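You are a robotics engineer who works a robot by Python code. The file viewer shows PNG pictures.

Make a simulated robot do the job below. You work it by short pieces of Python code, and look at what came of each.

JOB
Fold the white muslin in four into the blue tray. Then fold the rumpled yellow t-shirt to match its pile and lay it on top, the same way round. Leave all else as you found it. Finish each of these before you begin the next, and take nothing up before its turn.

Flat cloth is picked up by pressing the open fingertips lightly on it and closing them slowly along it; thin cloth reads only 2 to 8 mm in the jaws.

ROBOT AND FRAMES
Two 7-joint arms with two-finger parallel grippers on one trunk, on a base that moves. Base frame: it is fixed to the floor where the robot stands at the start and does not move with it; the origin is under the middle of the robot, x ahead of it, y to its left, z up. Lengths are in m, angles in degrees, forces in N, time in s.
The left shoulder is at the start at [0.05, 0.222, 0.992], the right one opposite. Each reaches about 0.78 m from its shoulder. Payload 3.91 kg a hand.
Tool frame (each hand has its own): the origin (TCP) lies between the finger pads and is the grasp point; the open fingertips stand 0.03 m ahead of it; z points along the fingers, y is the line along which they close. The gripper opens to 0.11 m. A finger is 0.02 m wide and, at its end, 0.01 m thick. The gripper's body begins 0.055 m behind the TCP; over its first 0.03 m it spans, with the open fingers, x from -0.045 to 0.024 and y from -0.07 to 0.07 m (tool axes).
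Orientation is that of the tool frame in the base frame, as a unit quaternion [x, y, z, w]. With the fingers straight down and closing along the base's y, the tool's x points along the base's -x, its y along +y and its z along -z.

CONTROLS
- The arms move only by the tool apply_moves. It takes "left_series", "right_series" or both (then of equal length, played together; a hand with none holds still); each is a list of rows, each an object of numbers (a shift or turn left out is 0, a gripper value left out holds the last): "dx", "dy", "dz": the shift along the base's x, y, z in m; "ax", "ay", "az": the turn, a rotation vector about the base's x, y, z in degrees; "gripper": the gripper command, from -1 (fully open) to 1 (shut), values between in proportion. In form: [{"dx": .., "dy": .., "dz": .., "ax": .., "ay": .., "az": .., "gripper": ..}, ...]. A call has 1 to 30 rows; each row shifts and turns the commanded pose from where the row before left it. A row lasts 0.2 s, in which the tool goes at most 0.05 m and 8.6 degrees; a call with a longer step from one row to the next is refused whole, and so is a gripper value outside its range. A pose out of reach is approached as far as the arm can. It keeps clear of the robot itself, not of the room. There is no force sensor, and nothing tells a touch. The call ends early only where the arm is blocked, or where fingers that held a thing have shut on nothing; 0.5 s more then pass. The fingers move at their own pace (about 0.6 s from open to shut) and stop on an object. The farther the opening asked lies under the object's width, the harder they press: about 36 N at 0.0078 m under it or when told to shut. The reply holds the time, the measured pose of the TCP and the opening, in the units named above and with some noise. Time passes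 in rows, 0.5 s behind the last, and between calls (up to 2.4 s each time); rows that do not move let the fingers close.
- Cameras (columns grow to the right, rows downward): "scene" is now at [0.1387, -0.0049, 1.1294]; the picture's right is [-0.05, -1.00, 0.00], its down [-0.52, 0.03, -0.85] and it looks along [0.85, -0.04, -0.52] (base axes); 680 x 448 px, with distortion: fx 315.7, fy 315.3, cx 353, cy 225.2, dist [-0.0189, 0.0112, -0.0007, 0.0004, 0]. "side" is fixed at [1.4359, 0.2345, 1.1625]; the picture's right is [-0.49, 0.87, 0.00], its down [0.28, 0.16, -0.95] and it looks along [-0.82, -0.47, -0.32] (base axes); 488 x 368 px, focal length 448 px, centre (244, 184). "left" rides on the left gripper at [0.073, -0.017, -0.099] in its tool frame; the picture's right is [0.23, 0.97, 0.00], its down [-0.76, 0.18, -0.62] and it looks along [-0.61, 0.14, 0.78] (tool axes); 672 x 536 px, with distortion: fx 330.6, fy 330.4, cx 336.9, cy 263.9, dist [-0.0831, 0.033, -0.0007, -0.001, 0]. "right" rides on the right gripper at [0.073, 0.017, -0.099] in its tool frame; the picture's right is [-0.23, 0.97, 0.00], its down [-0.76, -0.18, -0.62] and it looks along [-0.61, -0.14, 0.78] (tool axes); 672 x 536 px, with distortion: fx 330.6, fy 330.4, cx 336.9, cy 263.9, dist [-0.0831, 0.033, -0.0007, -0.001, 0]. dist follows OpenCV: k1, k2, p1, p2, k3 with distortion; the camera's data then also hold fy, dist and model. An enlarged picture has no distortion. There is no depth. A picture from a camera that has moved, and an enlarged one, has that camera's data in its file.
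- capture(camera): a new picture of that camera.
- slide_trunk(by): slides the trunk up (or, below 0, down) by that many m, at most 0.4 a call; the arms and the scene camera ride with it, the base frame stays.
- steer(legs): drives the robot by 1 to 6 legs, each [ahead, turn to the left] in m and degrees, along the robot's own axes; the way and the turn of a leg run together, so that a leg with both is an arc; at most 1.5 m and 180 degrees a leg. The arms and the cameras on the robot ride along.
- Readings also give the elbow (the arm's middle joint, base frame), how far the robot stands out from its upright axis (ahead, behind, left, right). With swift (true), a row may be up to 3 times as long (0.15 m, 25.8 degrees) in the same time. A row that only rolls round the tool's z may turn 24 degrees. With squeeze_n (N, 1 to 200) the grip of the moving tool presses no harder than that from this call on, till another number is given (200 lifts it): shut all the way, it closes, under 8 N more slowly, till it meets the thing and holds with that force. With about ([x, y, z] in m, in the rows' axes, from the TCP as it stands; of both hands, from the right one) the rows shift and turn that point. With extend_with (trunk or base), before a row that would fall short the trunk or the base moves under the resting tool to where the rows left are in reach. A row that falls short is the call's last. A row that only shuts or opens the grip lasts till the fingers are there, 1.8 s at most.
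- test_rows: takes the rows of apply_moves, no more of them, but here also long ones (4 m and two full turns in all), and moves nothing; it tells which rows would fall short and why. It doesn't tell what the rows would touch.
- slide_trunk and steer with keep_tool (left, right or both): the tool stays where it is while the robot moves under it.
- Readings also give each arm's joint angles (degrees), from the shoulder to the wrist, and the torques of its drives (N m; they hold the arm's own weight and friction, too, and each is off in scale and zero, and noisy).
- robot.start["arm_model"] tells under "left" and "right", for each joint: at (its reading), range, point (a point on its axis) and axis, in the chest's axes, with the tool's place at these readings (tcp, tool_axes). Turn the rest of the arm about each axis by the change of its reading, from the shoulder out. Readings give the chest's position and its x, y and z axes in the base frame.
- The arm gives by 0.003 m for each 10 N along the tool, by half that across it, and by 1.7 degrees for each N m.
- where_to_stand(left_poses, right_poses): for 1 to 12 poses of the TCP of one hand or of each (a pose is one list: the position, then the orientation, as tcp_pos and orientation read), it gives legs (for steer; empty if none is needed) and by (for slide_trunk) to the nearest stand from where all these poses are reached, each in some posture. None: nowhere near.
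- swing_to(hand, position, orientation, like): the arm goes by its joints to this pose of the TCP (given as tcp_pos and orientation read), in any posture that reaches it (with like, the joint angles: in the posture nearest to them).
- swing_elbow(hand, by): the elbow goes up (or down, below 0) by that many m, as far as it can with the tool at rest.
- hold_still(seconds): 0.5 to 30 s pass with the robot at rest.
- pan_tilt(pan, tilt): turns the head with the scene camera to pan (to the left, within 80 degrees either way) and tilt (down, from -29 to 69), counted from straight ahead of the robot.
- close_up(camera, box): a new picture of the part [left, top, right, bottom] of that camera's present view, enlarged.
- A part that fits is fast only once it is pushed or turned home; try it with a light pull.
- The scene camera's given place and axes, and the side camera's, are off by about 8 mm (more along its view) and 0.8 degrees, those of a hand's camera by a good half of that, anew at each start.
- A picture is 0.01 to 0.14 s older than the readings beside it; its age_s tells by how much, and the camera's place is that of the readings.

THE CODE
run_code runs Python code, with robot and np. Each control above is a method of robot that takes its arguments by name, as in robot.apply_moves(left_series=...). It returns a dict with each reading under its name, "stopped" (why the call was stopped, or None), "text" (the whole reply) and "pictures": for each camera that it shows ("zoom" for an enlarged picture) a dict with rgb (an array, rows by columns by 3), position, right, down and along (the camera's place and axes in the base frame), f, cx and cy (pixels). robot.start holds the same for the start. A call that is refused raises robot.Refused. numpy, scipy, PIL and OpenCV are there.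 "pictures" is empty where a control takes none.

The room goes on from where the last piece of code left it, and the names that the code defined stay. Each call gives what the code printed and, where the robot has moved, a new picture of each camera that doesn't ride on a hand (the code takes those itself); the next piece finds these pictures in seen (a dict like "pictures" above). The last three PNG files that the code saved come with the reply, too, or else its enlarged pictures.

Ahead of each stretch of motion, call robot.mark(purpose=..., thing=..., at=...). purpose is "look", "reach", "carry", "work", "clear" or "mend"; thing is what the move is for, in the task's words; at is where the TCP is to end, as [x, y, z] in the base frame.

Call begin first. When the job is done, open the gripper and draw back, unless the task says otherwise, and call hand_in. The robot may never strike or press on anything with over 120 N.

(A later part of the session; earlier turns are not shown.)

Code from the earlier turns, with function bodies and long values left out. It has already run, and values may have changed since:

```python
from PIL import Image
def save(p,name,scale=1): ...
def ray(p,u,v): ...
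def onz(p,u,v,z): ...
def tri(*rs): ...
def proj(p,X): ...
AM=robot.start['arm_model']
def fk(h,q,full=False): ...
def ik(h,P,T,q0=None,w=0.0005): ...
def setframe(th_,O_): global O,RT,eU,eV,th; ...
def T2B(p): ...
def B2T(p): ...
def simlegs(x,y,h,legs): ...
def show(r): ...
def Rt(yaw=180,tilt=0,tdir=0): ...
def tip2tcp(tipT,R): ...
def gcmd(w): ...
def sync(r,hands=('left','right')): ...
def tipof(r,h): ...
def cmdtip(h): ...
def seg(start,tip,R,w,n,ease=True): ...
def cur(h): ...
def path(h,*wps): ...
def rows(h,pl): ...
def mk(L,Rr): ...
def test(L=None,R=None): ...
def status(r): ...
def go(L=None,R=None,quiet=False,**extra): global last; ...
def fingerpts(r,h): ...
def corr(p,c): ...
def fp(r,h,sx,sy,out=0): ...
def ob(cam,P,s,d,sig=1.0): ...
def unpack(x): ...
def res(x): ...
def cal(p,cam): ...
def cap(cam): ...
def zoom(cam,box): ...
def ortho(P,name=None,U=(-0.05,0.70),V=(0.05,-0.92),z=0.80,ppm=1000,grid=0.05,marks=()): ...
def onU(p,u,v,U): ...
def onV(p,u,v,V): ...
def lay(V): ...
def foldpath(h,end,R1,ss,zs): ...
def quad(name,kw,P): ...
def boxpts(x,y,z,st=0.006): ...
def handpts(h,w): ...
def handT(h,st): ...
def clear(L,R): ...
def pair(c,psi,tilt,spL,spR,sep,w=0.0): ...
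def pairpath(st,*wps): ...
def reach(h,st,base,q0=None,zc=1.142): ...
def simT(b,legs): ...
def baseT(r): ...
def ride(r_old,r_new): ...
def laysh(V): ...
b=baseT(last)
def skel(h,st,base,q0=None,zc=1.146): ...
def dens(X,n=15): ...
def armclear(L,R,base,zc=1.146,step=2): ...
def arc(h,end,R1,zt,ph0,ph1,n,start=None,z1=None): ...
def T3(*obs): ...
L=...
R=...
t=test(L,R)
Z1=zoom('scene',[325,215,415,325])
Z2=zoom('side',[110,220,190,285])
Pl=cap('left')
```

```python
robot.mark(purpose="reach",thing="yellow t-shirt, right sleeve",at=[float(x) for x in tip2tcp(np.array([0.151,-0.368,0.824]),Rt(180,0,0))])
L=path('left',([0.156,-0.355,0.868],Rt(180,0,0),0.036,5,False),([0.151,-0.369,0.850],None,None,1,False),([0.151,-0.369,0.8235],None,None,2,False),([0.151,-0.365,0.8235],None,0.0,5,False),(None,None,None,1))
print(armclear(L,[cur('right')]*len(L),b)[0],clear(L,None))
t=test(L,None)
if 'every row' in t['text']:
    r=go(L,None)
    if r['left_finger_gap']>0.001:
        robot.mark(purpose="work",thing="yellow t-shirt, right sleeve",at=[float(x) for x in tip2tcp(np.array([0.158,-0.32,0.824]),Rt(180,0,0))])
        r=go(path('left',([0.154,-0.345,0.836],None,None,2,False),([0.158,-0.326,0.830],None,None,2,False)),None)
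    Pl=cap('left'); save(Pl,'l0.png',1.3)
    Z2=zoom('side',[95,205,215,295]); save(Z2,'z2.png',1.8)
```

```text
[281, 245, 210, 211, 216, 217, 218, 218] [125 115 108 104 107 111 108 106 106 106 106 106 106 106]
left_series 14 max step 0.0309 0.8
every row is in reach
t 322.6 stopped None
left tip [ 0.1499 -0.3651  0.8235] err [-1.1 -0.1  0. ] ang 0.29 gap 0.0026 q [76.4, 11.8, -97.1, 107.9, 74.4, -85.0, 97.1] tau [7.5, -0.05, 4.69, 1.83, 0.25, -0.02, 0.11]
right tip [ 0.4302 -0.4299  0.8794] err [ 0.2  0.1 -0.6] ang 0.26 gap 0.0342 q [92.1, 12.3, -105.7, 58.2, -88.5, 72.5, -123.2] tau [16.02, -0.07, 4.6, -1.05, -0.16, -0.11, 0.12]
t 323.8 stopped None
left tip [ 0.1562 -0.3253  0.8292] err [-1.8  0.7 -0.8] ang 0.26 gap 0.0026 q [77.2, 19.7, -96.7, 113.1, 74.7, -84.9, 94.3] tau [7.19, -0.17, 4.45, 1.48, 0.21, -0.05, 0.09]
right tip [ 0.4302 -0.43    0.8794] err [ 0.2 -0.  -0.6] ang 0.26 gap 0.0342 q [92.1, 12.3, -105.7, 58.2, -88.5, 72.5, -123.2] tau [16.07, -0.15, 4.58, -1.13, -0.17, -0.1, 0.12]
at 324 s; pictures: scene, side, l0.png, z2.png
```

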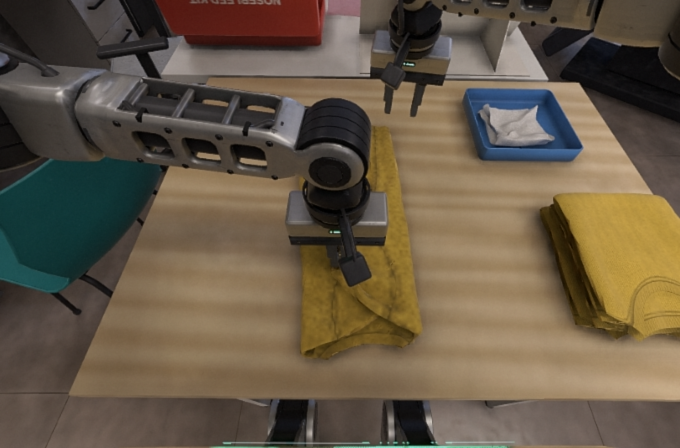

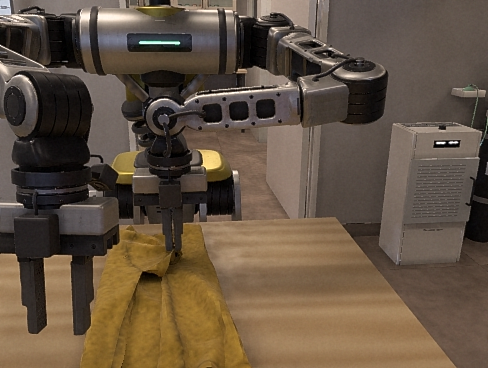

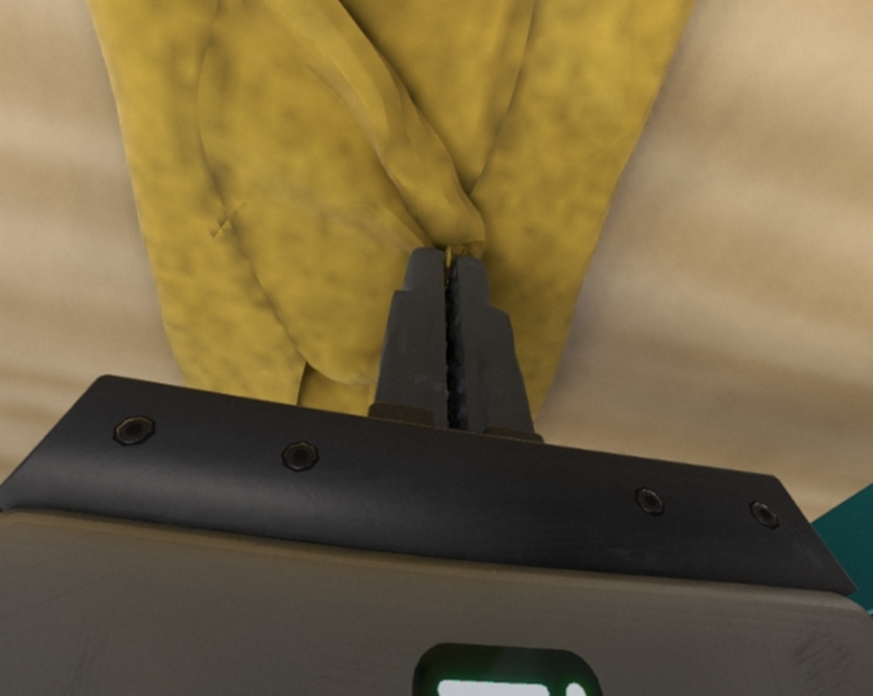

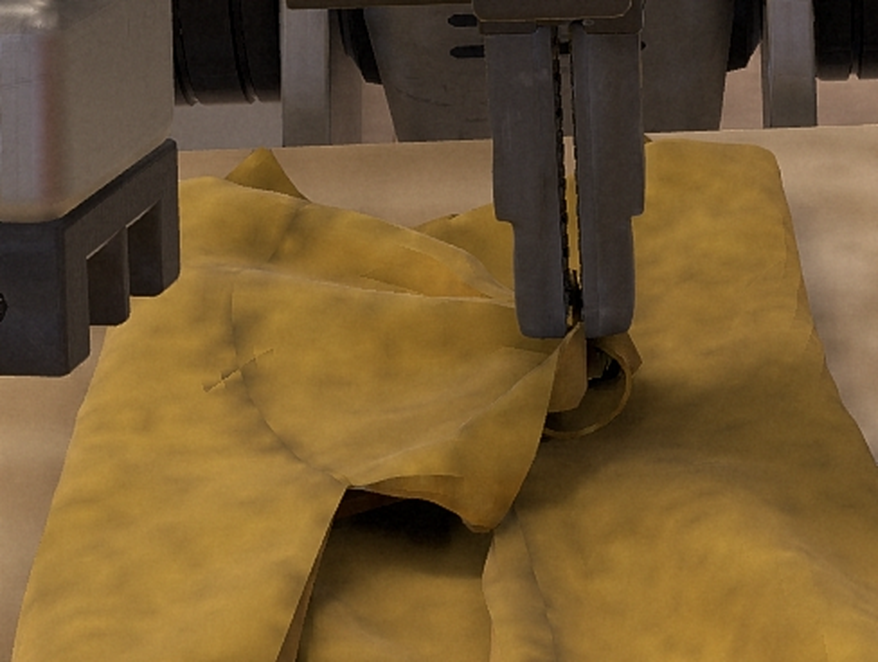

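```python
L=path('left',([0.158,-0.341,0.8165],None,None,3),([0.158,-0.338,0.8165],None,0.026,3,False),([0.162,-0.325,0.850],None,0.034,2,False),([0.33,-0.19,0.88],Rt(200,0,0),0.04,6))
print(armclear(L,[cur('right')]*len(L),b)[0],clear(L,None))
t=test(L,None)
if 'every row' in t['text']:
    r=go(L[:6],None,quiet=True)
    robot.mark(purpose="reach",thing="yellow t-shirt, hem",at=[float(x) for x in tip2tcp(np.array([0.42,-0.25,0.80]),Rt(200,0,0))])
    r=go(L[6:],None)
    Pl=cap('left'); save(Pl,'l0.png',1.3)
    Ps=cap('scene');Z1=zoom('scene',[250,110,480,370])
    ortho(Z1,'o0.png',U=(-0.03,0.55),V=(-0.15,-0.55),z=0.810,ppm=1700)
    Z2=zoom('side',[40,200,270,368]); save(Z2,'z2.png',1.8)
```

```text
[235, 231, 233, 231, 228, 221, 232, 241] [106 104 103 103 103 103 106 109  96  78  68  85 102 119]
left_series 14 max step 0.0453 4.17
every row is in reach
t 332.3 stopped None
left tip [ 0.3289 -0.1894  0.88  ] err [-1.1  0.6  0. ] ang 0.29 gap 0.0397 q [84.1, 33.3, -90.0, 85.9, 85.4, -86.6, 72.4] tau [9.8, 0.12, 4.96, 0.41, 0.16, -0.01, 0.14]
right tip [ 0.4303 -0.4301  0.8794] err [ 0.3 -0.1 -0.6] ang 0.26 gap 0.0342 q [92.1, 12.3, -105.7, 58.2, -88.5, 72.5, -123.2] tau [15.87, -0.68, 4.56, -1.19, -0.12, -0.11, 0.11]
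at 332 s; pictures: scene, side, l0.png, o0.png, z2.png
```

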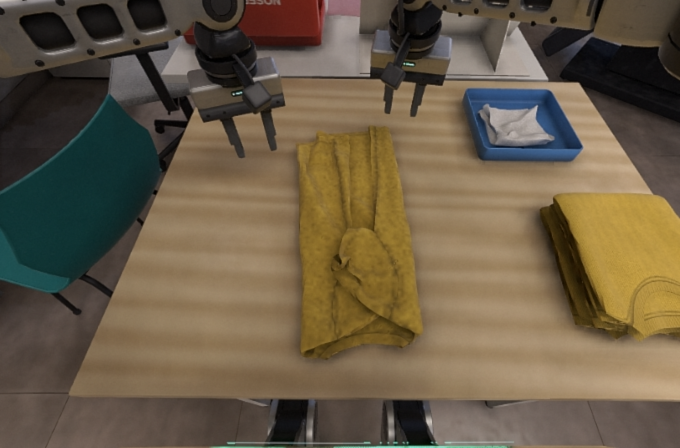

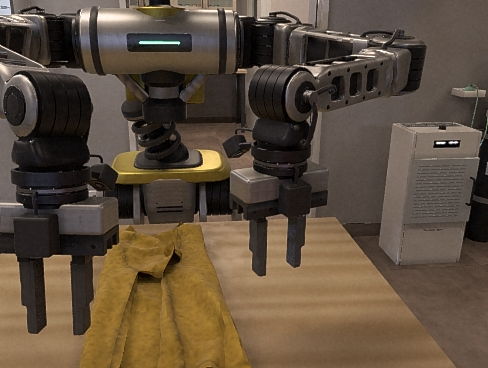

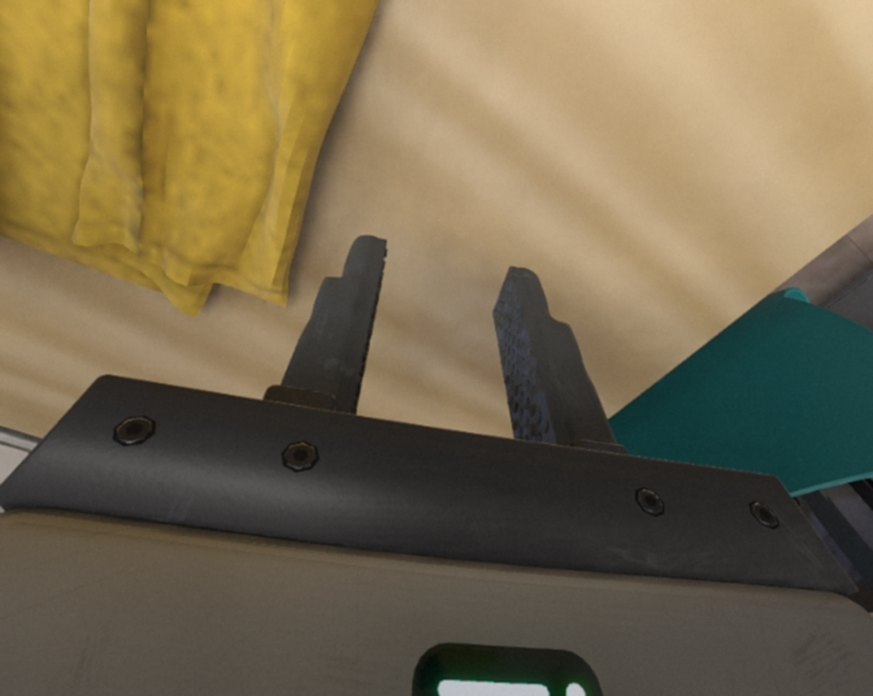

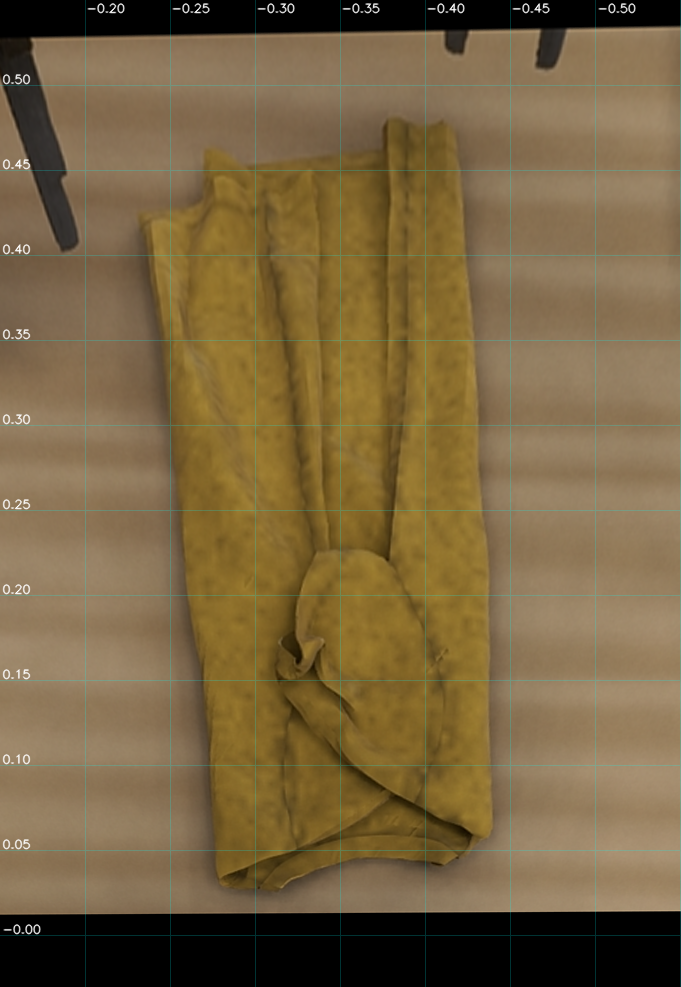

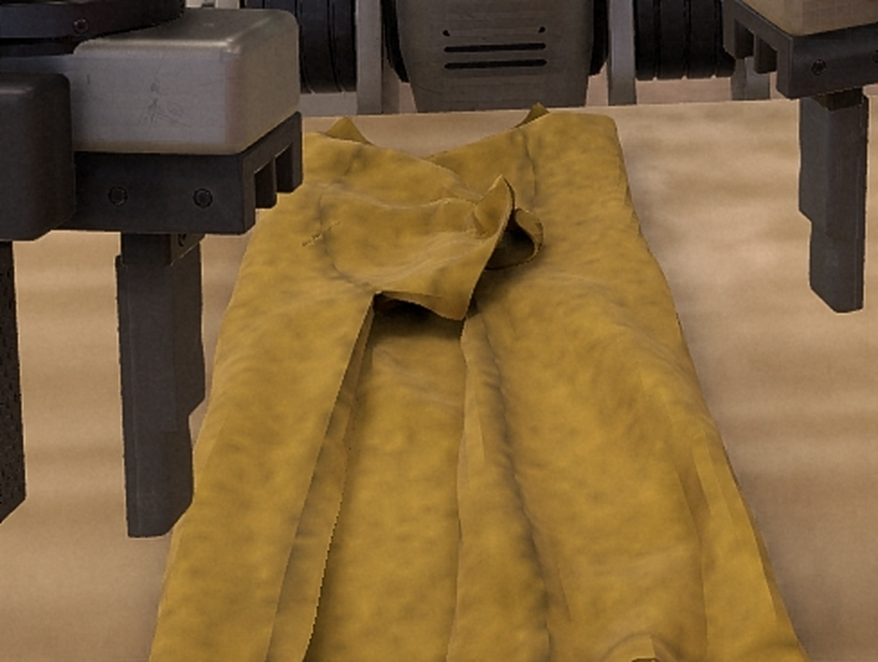

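```python
print(AM['right']['range'],AM['left']['range'])
GL=(np.array([0.432,-0.262,0.801]),Rt(130,12,-50),0.0);GR=(np.array([0.458,-0.408,0.801]),Rt(50,16,50),0.0)
EL=([0.082,-0.295,0.828],Rt(68,10,-80));ER=([0.088,-0.428,0.828],Rt(130,10,90))
La=arc('left',*EL,0.135,0,180,22,GL);Ra=arc('right',*ER,0.14,0,180,22,GR)
print(clear(La,Ra)); 
o=armclear(La,Ra,b,step=3);print(o[0],o[3].round(),o[4].round())
for h,S in (('left',[GL]+La[::4]+La[-1:]),('right',[GR]+Ra[::4]+Ra[-1:])):
    q=None
    for s in S:
        q,e,a=reach(h,s,b,q,zc=1.146);print(h,s[0].round(3),q.round(),round(e,4))
```

```text
[[-66.0, 170.0], [-23.0, 147.0], [-147.0, 147.0], [2.0, 144.0], [-164.0, 164.0], [-115.0, 115.0], [-172.0, 172.0]] [[-66.0, 170.0], [-23.0, 147.0], [-147.0, 147.0], [2.0, 144.0], [-164.0, 164.0], [-115.0, 115.0], [-172.0, 172.0]]
[74 75 77 79 82 75 68 61 54 49 45 42 37 32 28 27 27 28 30 31 32 32]
[177, 176, 175, 173, 170, 165, 162, 160] [  73.   33. -100.  136.   62.  -78.   -8.] [  93.   37. -119.  138. -112.   60.  -25.]
left [ 0.432 -0.262  0.801] [ 75.  13. -89.  50.  83. -68. -14.] 0.0
left [ 0.43  -0.262  0.82 ] [ 77.  15. -88.  53.  84. -70. -13.] 0.0
left [ 0.389 -0.266  0.893] [ 84.  23. -87.  73.  85. -77.  -8.] 0.0
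left [ 0.306 -0.274  0.94 ] [ 88.  31. -85.  97.  88. -82.  -8.] 0.0
left [ 0.208 -0.283  0.948] [ 89.  36. -85. 118.  89. -84.  -8.] 0.0
left [ 0.125 -0.291  0.913] [ 85.  36. -89. 133.  82. -82.  -7.] 0.0
left [ 0.084 -0.295  0.847] [ 77.  33. -99. 137.  66. -78.  -7.] 0.0
left [ 0.082 -0.295  0.828] [  74.   33. -101.  136.   63.  -77.   -7.] 0.0
right [ 0.458 -0.408  0.801] [  81.    8. -105.   41.  -78.   58.  -19.] 0.0
right [ 0.456 -0.408  0.821] [  84.   10. -105.   45.  -78.   59.  -17.] 0.0
right [ 0.413 -0.41   0.896] [  93.   21. -103.   68.  -81.   65.  -14.] 0.0
right [ 0.325 -0.415  0.945] [ 100.   32. -102.   94.  -81.   69.  -18.] 0.0
right [ 0.221 -0.421  0.953] [ 103.   40. -101.  117.  -82.   70.  -25.] 0.0
right [ 0.133 -0.426  0.916] [ 101.   42. -105.  134.  -90.   68.  -29.] 0.0
right [ 0.09  -0.428  0.848] [  91.   39. -113.  139. -108.   65.  -27.] 0.0
right [ 0.088 -0.428  0.828] [  89.   39. -115.  138. -113.   64.  -27.] 0.0
at 332 s; pictures: none, as the robot has not moved
```

```python
L=path('left',([0.428,-0.258,0.848],GL[1],0.042,11))
R=path('right',([0.456,-0.409,0.848],GR[1],0.038,11))
# the right hand's turn is mostly a roll: spread over more rows
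L=path('left',([0.428,-0.258,0.848],GL[1],0.042,19));R=path('right',([0.456,-0.409,0.848],GR[1],0.038,19))
print(clear(L,R))
t=test(L,R)
mx=max(np.linalg.norm([x['ax'],x['ay'],x['az']]) for x in mk(L,R)['right_series']);print(mx)
if 'every row' in t['text'] and mx<8.6:
    r=go(L,R)
    Pl=cap('left'); save(Pl,'l0.png',1.3)
    Pr=cap('right'); save(Pr,'r0.png',1.3)
    a=ortho(Pl,None,U=(0.33,0.53),V=(-0.18,-0.38),z=0.810,ppm=2500,grid=0.02)
    c=ortho(Pr,None,U=(0.33,0.53),V=(-0.30,-0.50),z=0.808,ppm=2500,grid=0.02)
    Image.fromarray(np.hstack([a,c])).save('q.png')
```

```text
[110 101  92  84  76  66  58  57  59  58  62  71  72  76  82  87  83  81
  79]
left_series 19 max step 0.0079 4.79
right_series 19 max step 0.003 8.23
every row is in reach
8.226810095307478
t 336.6 stopped None
left tip [ 0.4264 -0.2578  0.8476] err [-1.6  0.2 -0.4] ang 0.44 gap 0.0426 q [80.1, 17.1, -88.5, 58.0, 84.4, -72.1, -9.6] tau [11.02, 0.67, 4.33, 1.04, 0.21, 0.32, 0.16]
right tip [ 0.4559 -0.4099  0.8474] err [-0.1 -0.9 -0.6] ang 0.16 gap 0.0371 q [86.3, 11.8, -103.6, 48.1, -78.8, 61.3, -15.4] tau [16.08, -0.3, 4.53, -0.5, 0.13, -0.39, 0.06]
at 337 s; pictures: scene, side, l0.png, r0.png, q.png
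```

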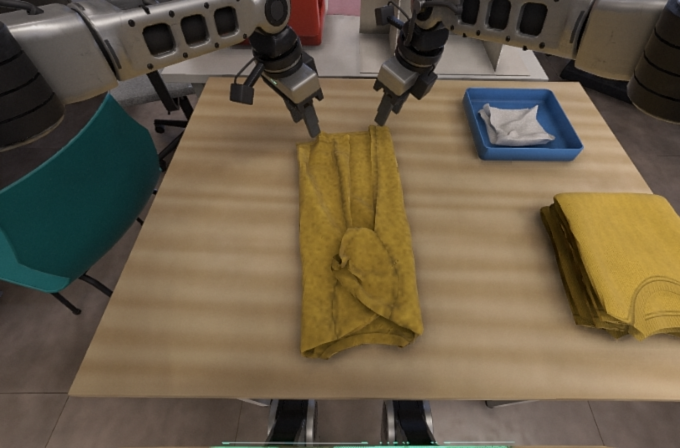

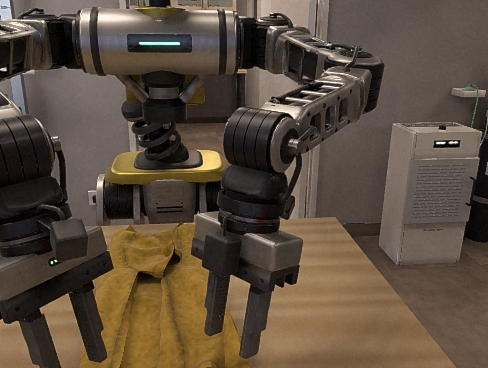

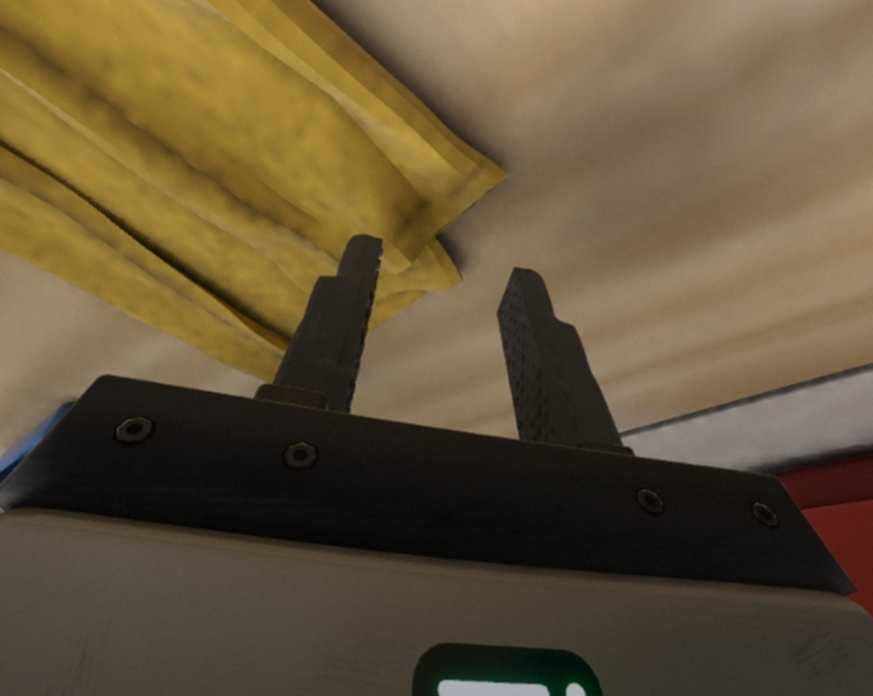

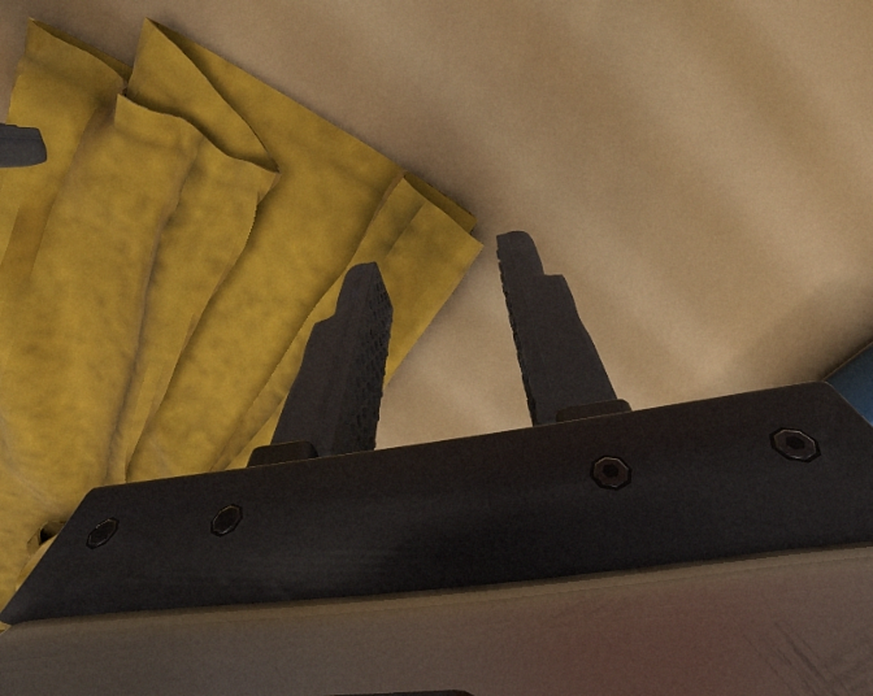

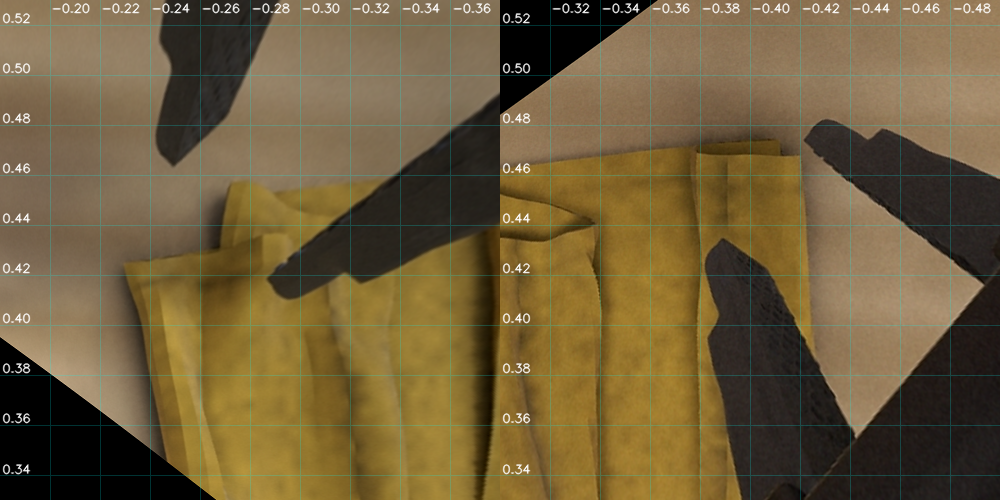

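```python
RL=Rt(130,13.4,-77);RR=Rt(50,17.5,59)
L=path('left',([0.4255,-0.2715,0.8015],RL,0.044,5),(None,None,None,1),([0.416,-0.279,0.8015],None,0.0,10,False),(None,None,None,1))
R=path('right',([0.464,-0.412,0.8025],RR,0.038,5),(None,None,None,1),([0.4565,-0.4056,0.8025],None,0.0,10,False),(None,None,None,1))
print(clear(L,R))
t=test(L,R)
if 'every row' in t['text']:
    r=go(L,R)
    Pl=cap('left'); save(Pl,'l0.png',1.3)
    Pr=cap('right'); save(Pr,'r0.png',1.3)
```

```text
[80 80 81 81 82 82 80 79 78 77 76 74 73 72 71 70 70]
left_series 17 max step 0.0122 1.55
right_series 17 max step 0.0119 0.77
every row is in reach
t 340.1 stopped None
left tip [ 0.4157 -0.2793  0.8047] err [-0.3 -0.3  3.2] ang 0.26 gap 0.0045 q [74.6, 12.6, -85.9, 49.4, 87.0, -70.6, -15.5] tau [7.78, -0.28, 2.56, 1.79, 0.47, -0.11, 0.2]
right tip [ 0.4576 -0.4058  0.8045] err [ 1.1 -0.2  2. ] ang 0.46 gap 0.0029 q [80.1, 8.8, -101.5, 39.7, -77.0, 58.5, -22.2] tau [13.48, -0.44, 2.47, 0.23, 0.12, 0.05, 0.11]
at 340 s; pictures: scene, side, l0.png, r0.png
```

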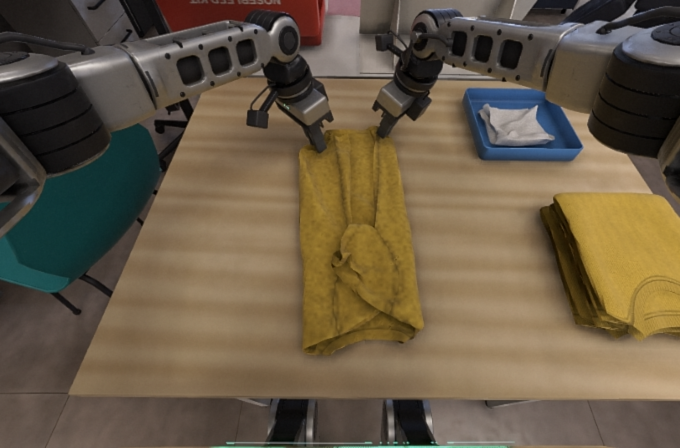

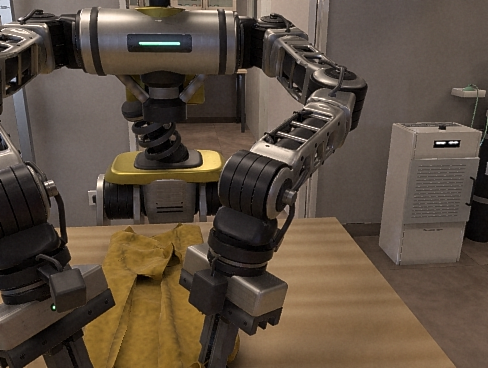

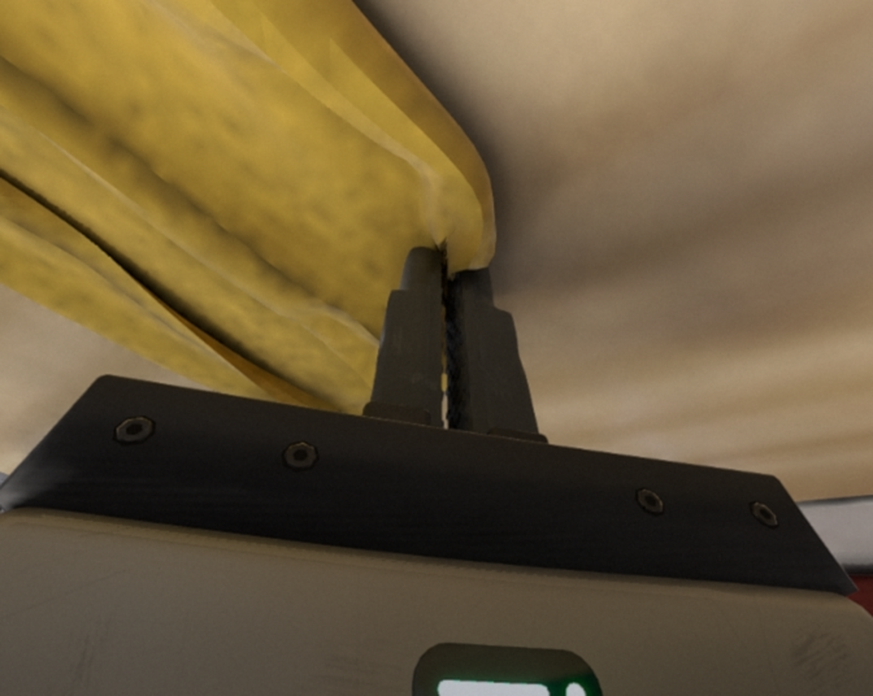

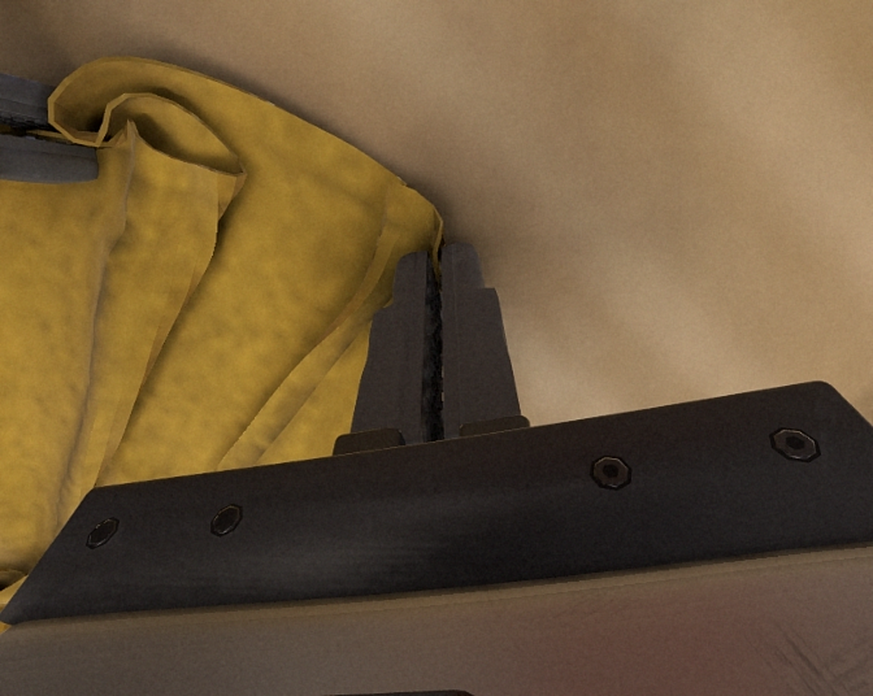

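```python
SL,SR=cur('left'),cur('right')
EL=([0.103,-0.304,0.828],Rt(72,11,-80));ER=([0.086,-0.438,0.826],Rt(128,11,90))
robot.mark(purpose="work",thing="yellow t-shirt, half fold",at=[float(x) for x in tip2tcp(np.array(EL[0]),EL[1])])
La=arc('left',*EL,0.128,0,180,22,SL);Ra=arc('right',*ER,0.150,0,180,22,SR)
print(clear(La,Ra))
print([round(float(np.linalg.norm(l[0]-r_[0])),3) for l,r_ in zip(La,Ra)])
t=test(La,Ra)
if 'every row' in t['text']:
    r=go(La[:12],Ra[:12])
    Pl=cap('left'); save(Pl,'l0.png',1.3)
    Pr=cap('right'); save(Pr,'r0.png',1.3)
    Z2=zoom('side',[40,130,290,330]); save(Z2,'z2.png',1.8)
```

```text
[70 71 72 74 77 78 71 64 58 53 50 48 45 41 38 37 38 38 40 41 42 42]
[0.133, 0.133, 0.133, 0.133, 0.133, 0.133, 0.133, 0.132, 0.132, 0.132, 0.133, 0.133, 0.133, 0.133, 0.133, 0.134, 0.134, 0.134, 0.135, 0.135, 0.135, 0.135]
left_series 22 max step 0.0226 4.13
right_series 22 max step 0.0263 5.53
every row is in reach
t 343.1 stopped None
left tip [ 0.2356 -0.293   0.9432] err [-1.7  0.3 -0.2] ang 0.38 gap 0.0029 q [87.4, 33.3, -84.6, 109.8, 90.4, -82.5, -7.3] tau [8.16, -0.16, 5.28, -0.03, 0.4, 0.08, 0.13]
right tip [ 0.2453 -0.4244  0.9645] err [ 0.4 -0.3  0.1] ang 0.45 gap 0.0029 q [103.4, 40.4, -99.9, 112.1, -79.6, 70.6, -24.2] tau [11.36, -1.17, 5.91, -1.21, 0.07, -0.19, 0.03]
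at 344 s; pictures: scene, side, l0.png, r0.png, z2.png
```

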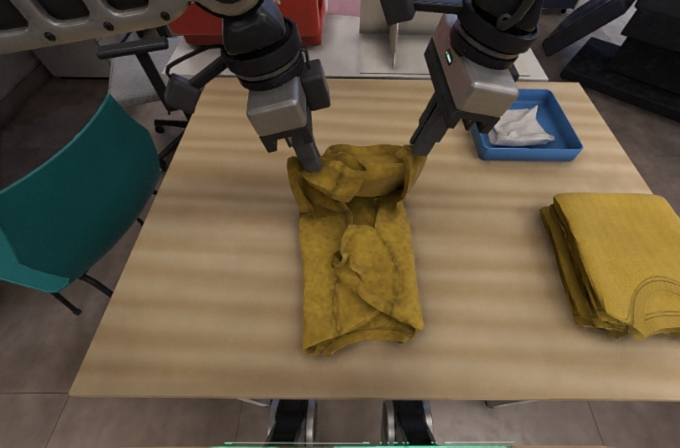

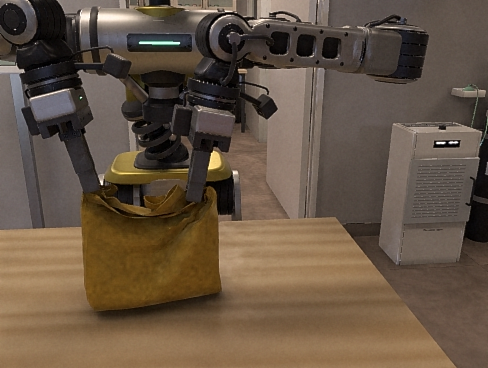

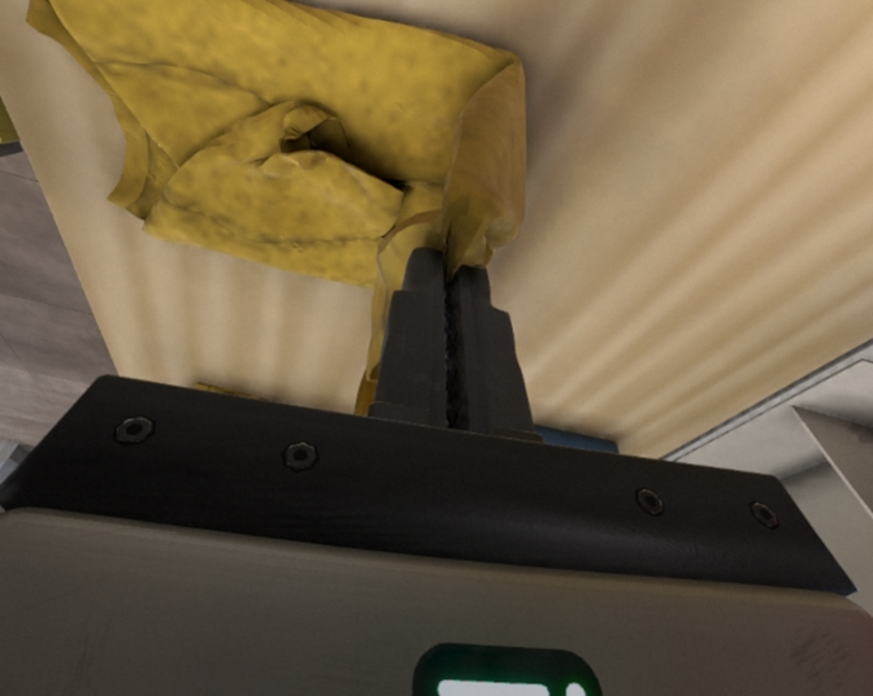

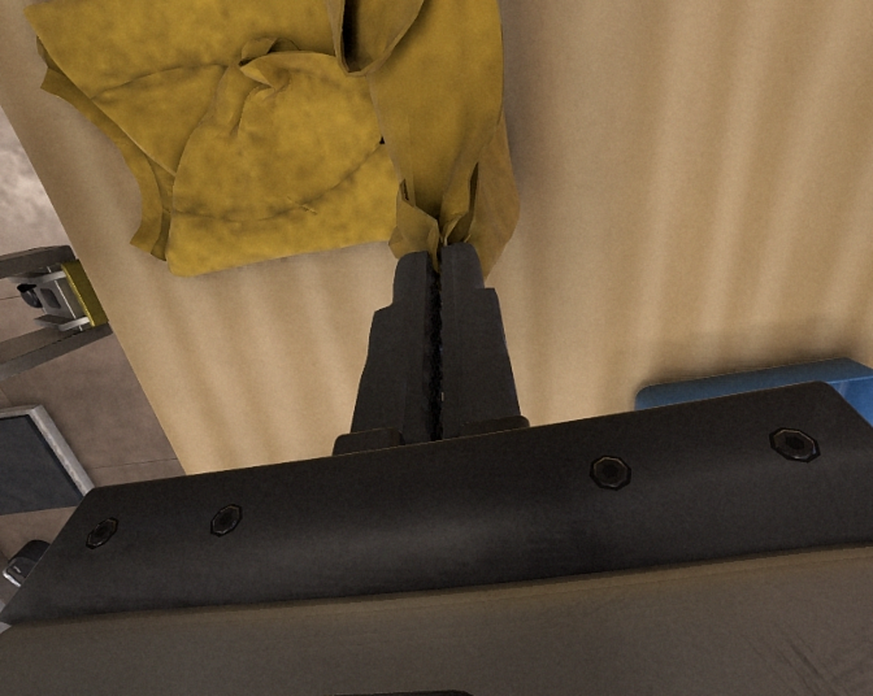

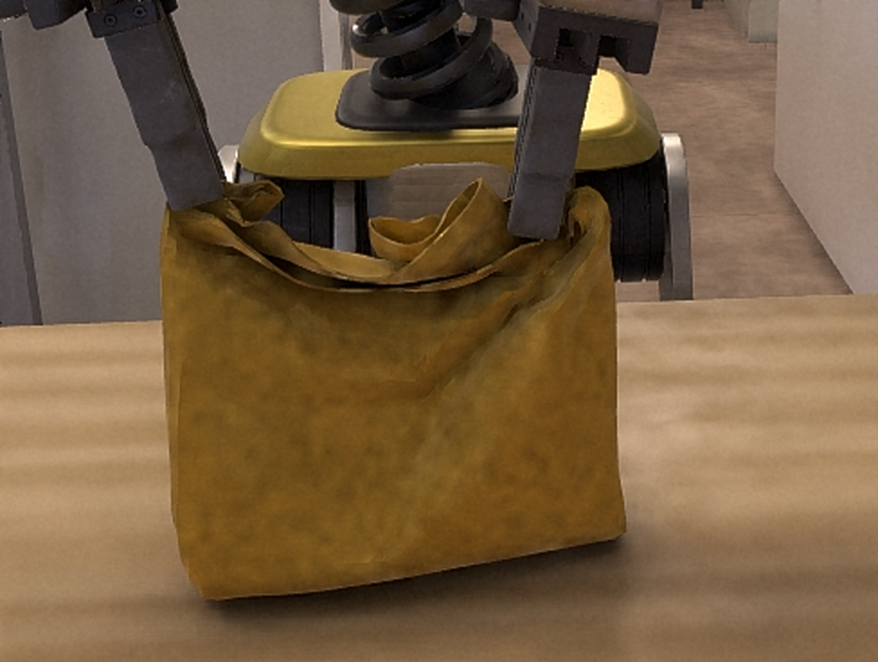

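```python
n=len(La)-12
L=[(p+np.array([0,0.004,0])*min(1,(i+1)/4),R_,w) for i,(p,R_,w) in enumerate(La[12:])]
R=[(p+np.array([0,-0.006,0])*min(1,(i+1)/4),R_,w) for i,(p,R_,w) in enumerate(Ra[12:])]
t=test(L,R)
if 'every row' in t['text']:
    r=go(L[:-1],R[:-1])
    Pl=cap('left'); save(Pl,'l0.png',1.3)
    Pr=cap('right');Ps=cap('scene')
    kw=dict(U=(0.0,0.32),V=(-0.21,-0.51),z=0.812,ppm=1500,grid=0.05)
    Image.fromarray(np.hstack([ortho(Ps,None,**kw),ortho(Pl,None,**kw),ortho(Pr,None,**kw)])).save('q.png')
    Z2=zoom('side',[60,180,260,330]); save(Z2,'z2.png',1.8)
Lrest,Rrest=L[-1:],R[-1:]
```

```text
left_series 10 max step 0.0219 4.04
right_series 10 max step 0.0259 5.41
every row is in reach
t 345.8 stopped None
left tip [ 0.1026 -0.3     0.8456] err [-2.  -0.1 -0.5] ang 0.14 gap 0.0029 q [76.8, 33.5, -98.1, 133.6, 67.3, -76.3, -6.0] tau [6.74, 0.94, 4.24, 1.98, 0.25, 0.14, 0.01]
right tip [ 0.0876 -0.4437  0.8469] err [-0.3  0.1 -0.3] ang 0.48 gap 0.0029 q [91.0, 45.2, -113.6, 140.5, -109.0, 63.9, -29.5] tau [9.27, -0.62, 4.05, 1.26, 0.04, -0.27, 0.05]
at 346 s; pictures: scene, side, l0.png, q.png, z2.png
```

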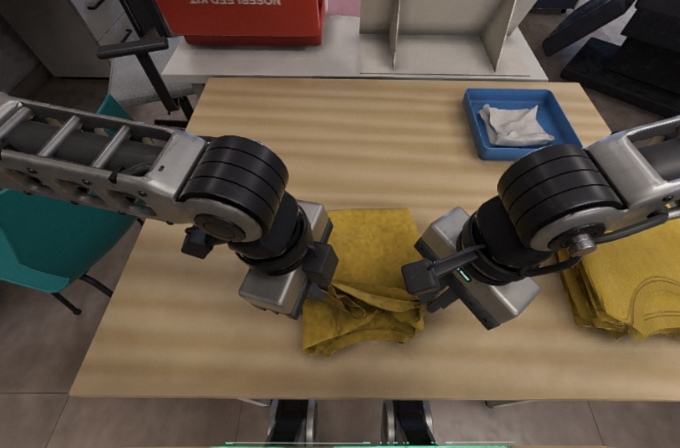

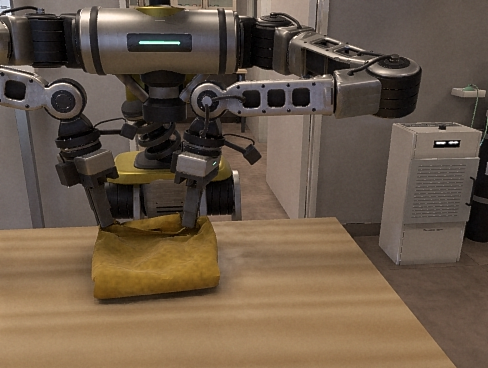

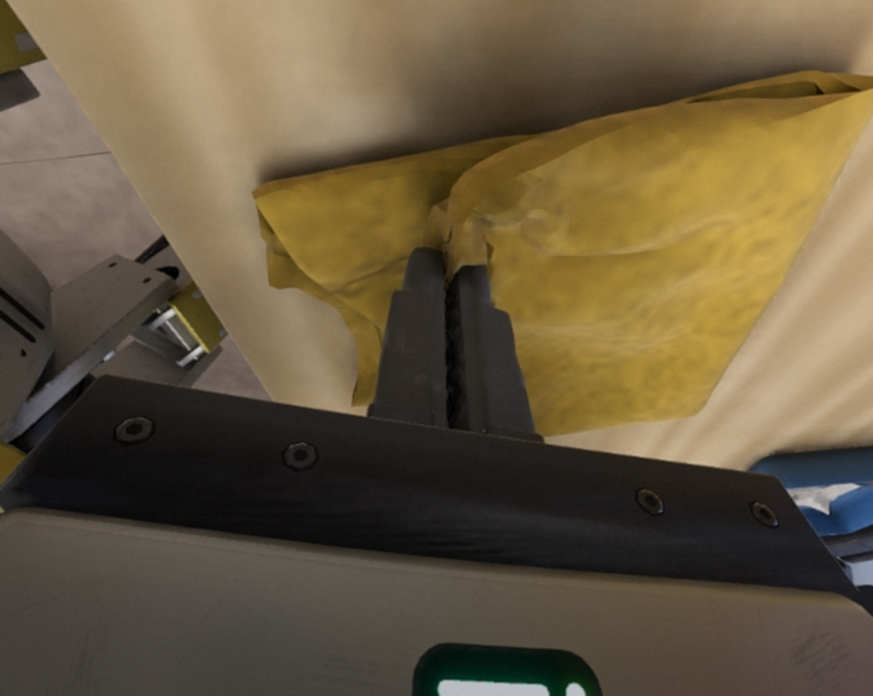

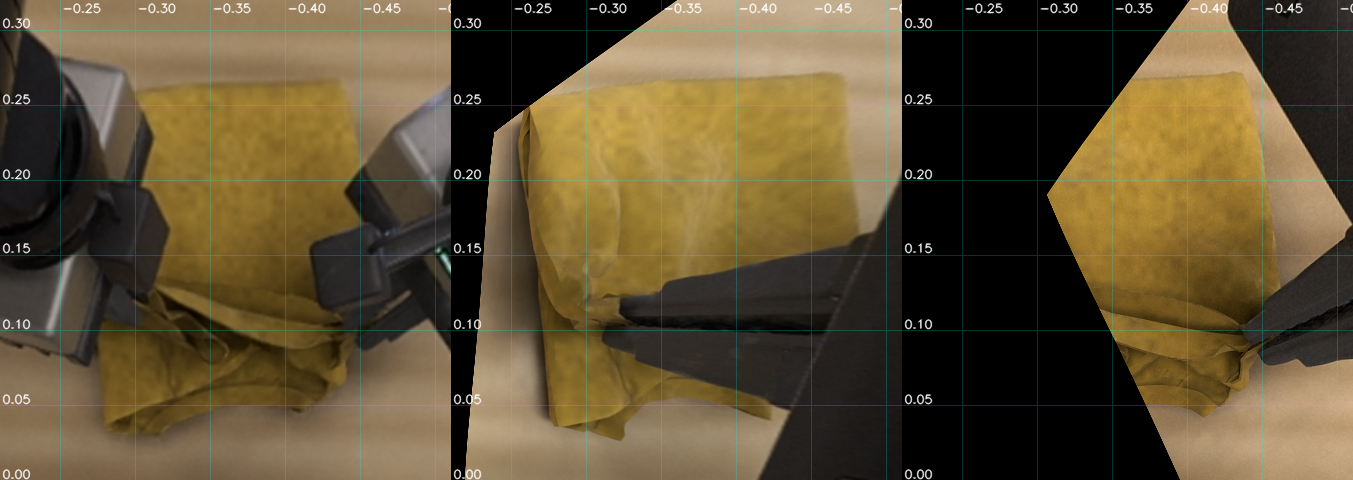

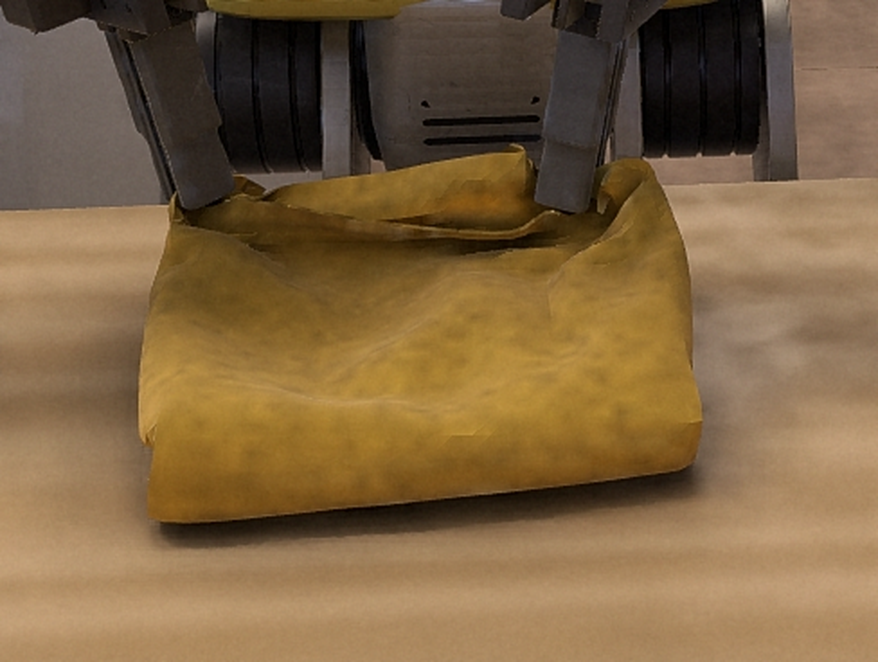

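```python
L=path('left',([0.097,-0.300,0.823],None,None,2,False),([0.090,-0.299,0.824],None,0.030,3,False),([0.088,-0.293,0.850],None,0.04,2,False),([0.16,-0.16,0.90],Rt(40,0,0),0.08,5))
R=path('right',([0.085,-0.444,0.822],None,None,2,False),([0.083,-0.444,0.823],None,0.030,3,False),([0.088,-0.448,0.850],Rt(128,8,90),0.04,2,False),([0.22,-0.60,0.91],Rt(100,0,0),0.04,5))
print(clear(L,R))
t=test(L,R)
```

```text
[ 50  50  49  49  49  49  49  76 128 184 240 278]
left_series 12 max step 0.0395 8.67
right_series 12 max step 0.0527 7.41
every row is in reach
at 346 s; pictures: scene, side
```

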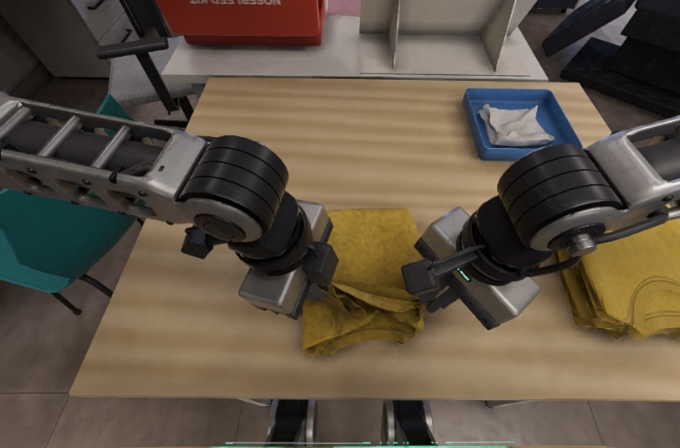

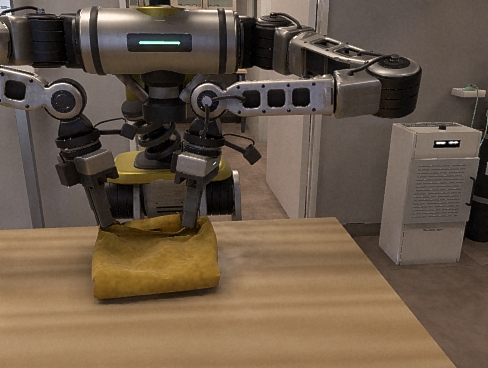

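```python
L=path('left',([0.097,-0.300,0.823],None,None,2,False),([0.090,-0.299,0.824],None,0.030,3,False),([0.088,-0.293,0.852],None,0.04,2,False),([0.135,-0.255,0.895],Rt(35,0,0),0.09,7))
R=path('right',([0.085,-0.444,0.822],None,None,2,False),([0.083,-0.444,0.823],None,0.030,3,False),([0.088,-0.448,0.852],Rt(128,8,90),0.04,2,False),([0.22,-0.64,0.93],Rt(95,0,0),0.04,7))
t=test(L,R)
if 'every row' in t['text']:
    r=go(L[:5],R[:5],quiet=True)
    robot.mark(purpose="clear",thing="yellow t-shirt, half fold",at=[float(x) for x in tip2tcp(L[-1][0],L[-1][1])])
    r=go(L[5:],R[5:])
    Pl=cap('left'); save(Pl,'l0.png',1.3)
    Z1=zoom('scene',[270,180,460,370]); save(Z1,'z1.png',1.6)
    Z2=zoom('side',[60,190,260,330]); save(Z2,'z2.png',1.8)
```

```text
left_series 14 max step 0.0144 7.09
right_series 14 max step 0.0443 6.2
every row is in reach
t 349.8 stopped None
left tip [ 0.1333 -0.2545  0.8943] err [-1.7  0.5 -0.7] ang 0.44 gap 0.0902 q [89.6, 34.5, -96.8, 129.1, 85.6, -85.1, -50.7] tau [7.13, -0.19, 4.03, 0.3, 0.17, -0.07, 0.11]
right tip [ 0.22   -0.6404  0.9302] err [-0.  -0.4  0.2] ang 0.27 gap 0.0397 q [107.2, 68.4, -109.5, 116.0, -85.7, 84.0, -48.5] tau [8.98, -2.53, 5.13, -0.82, -0.13, 0.03, 0.13]
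at 350 s; pictures: scene, side, l0.png, z1.png, z2.png
```

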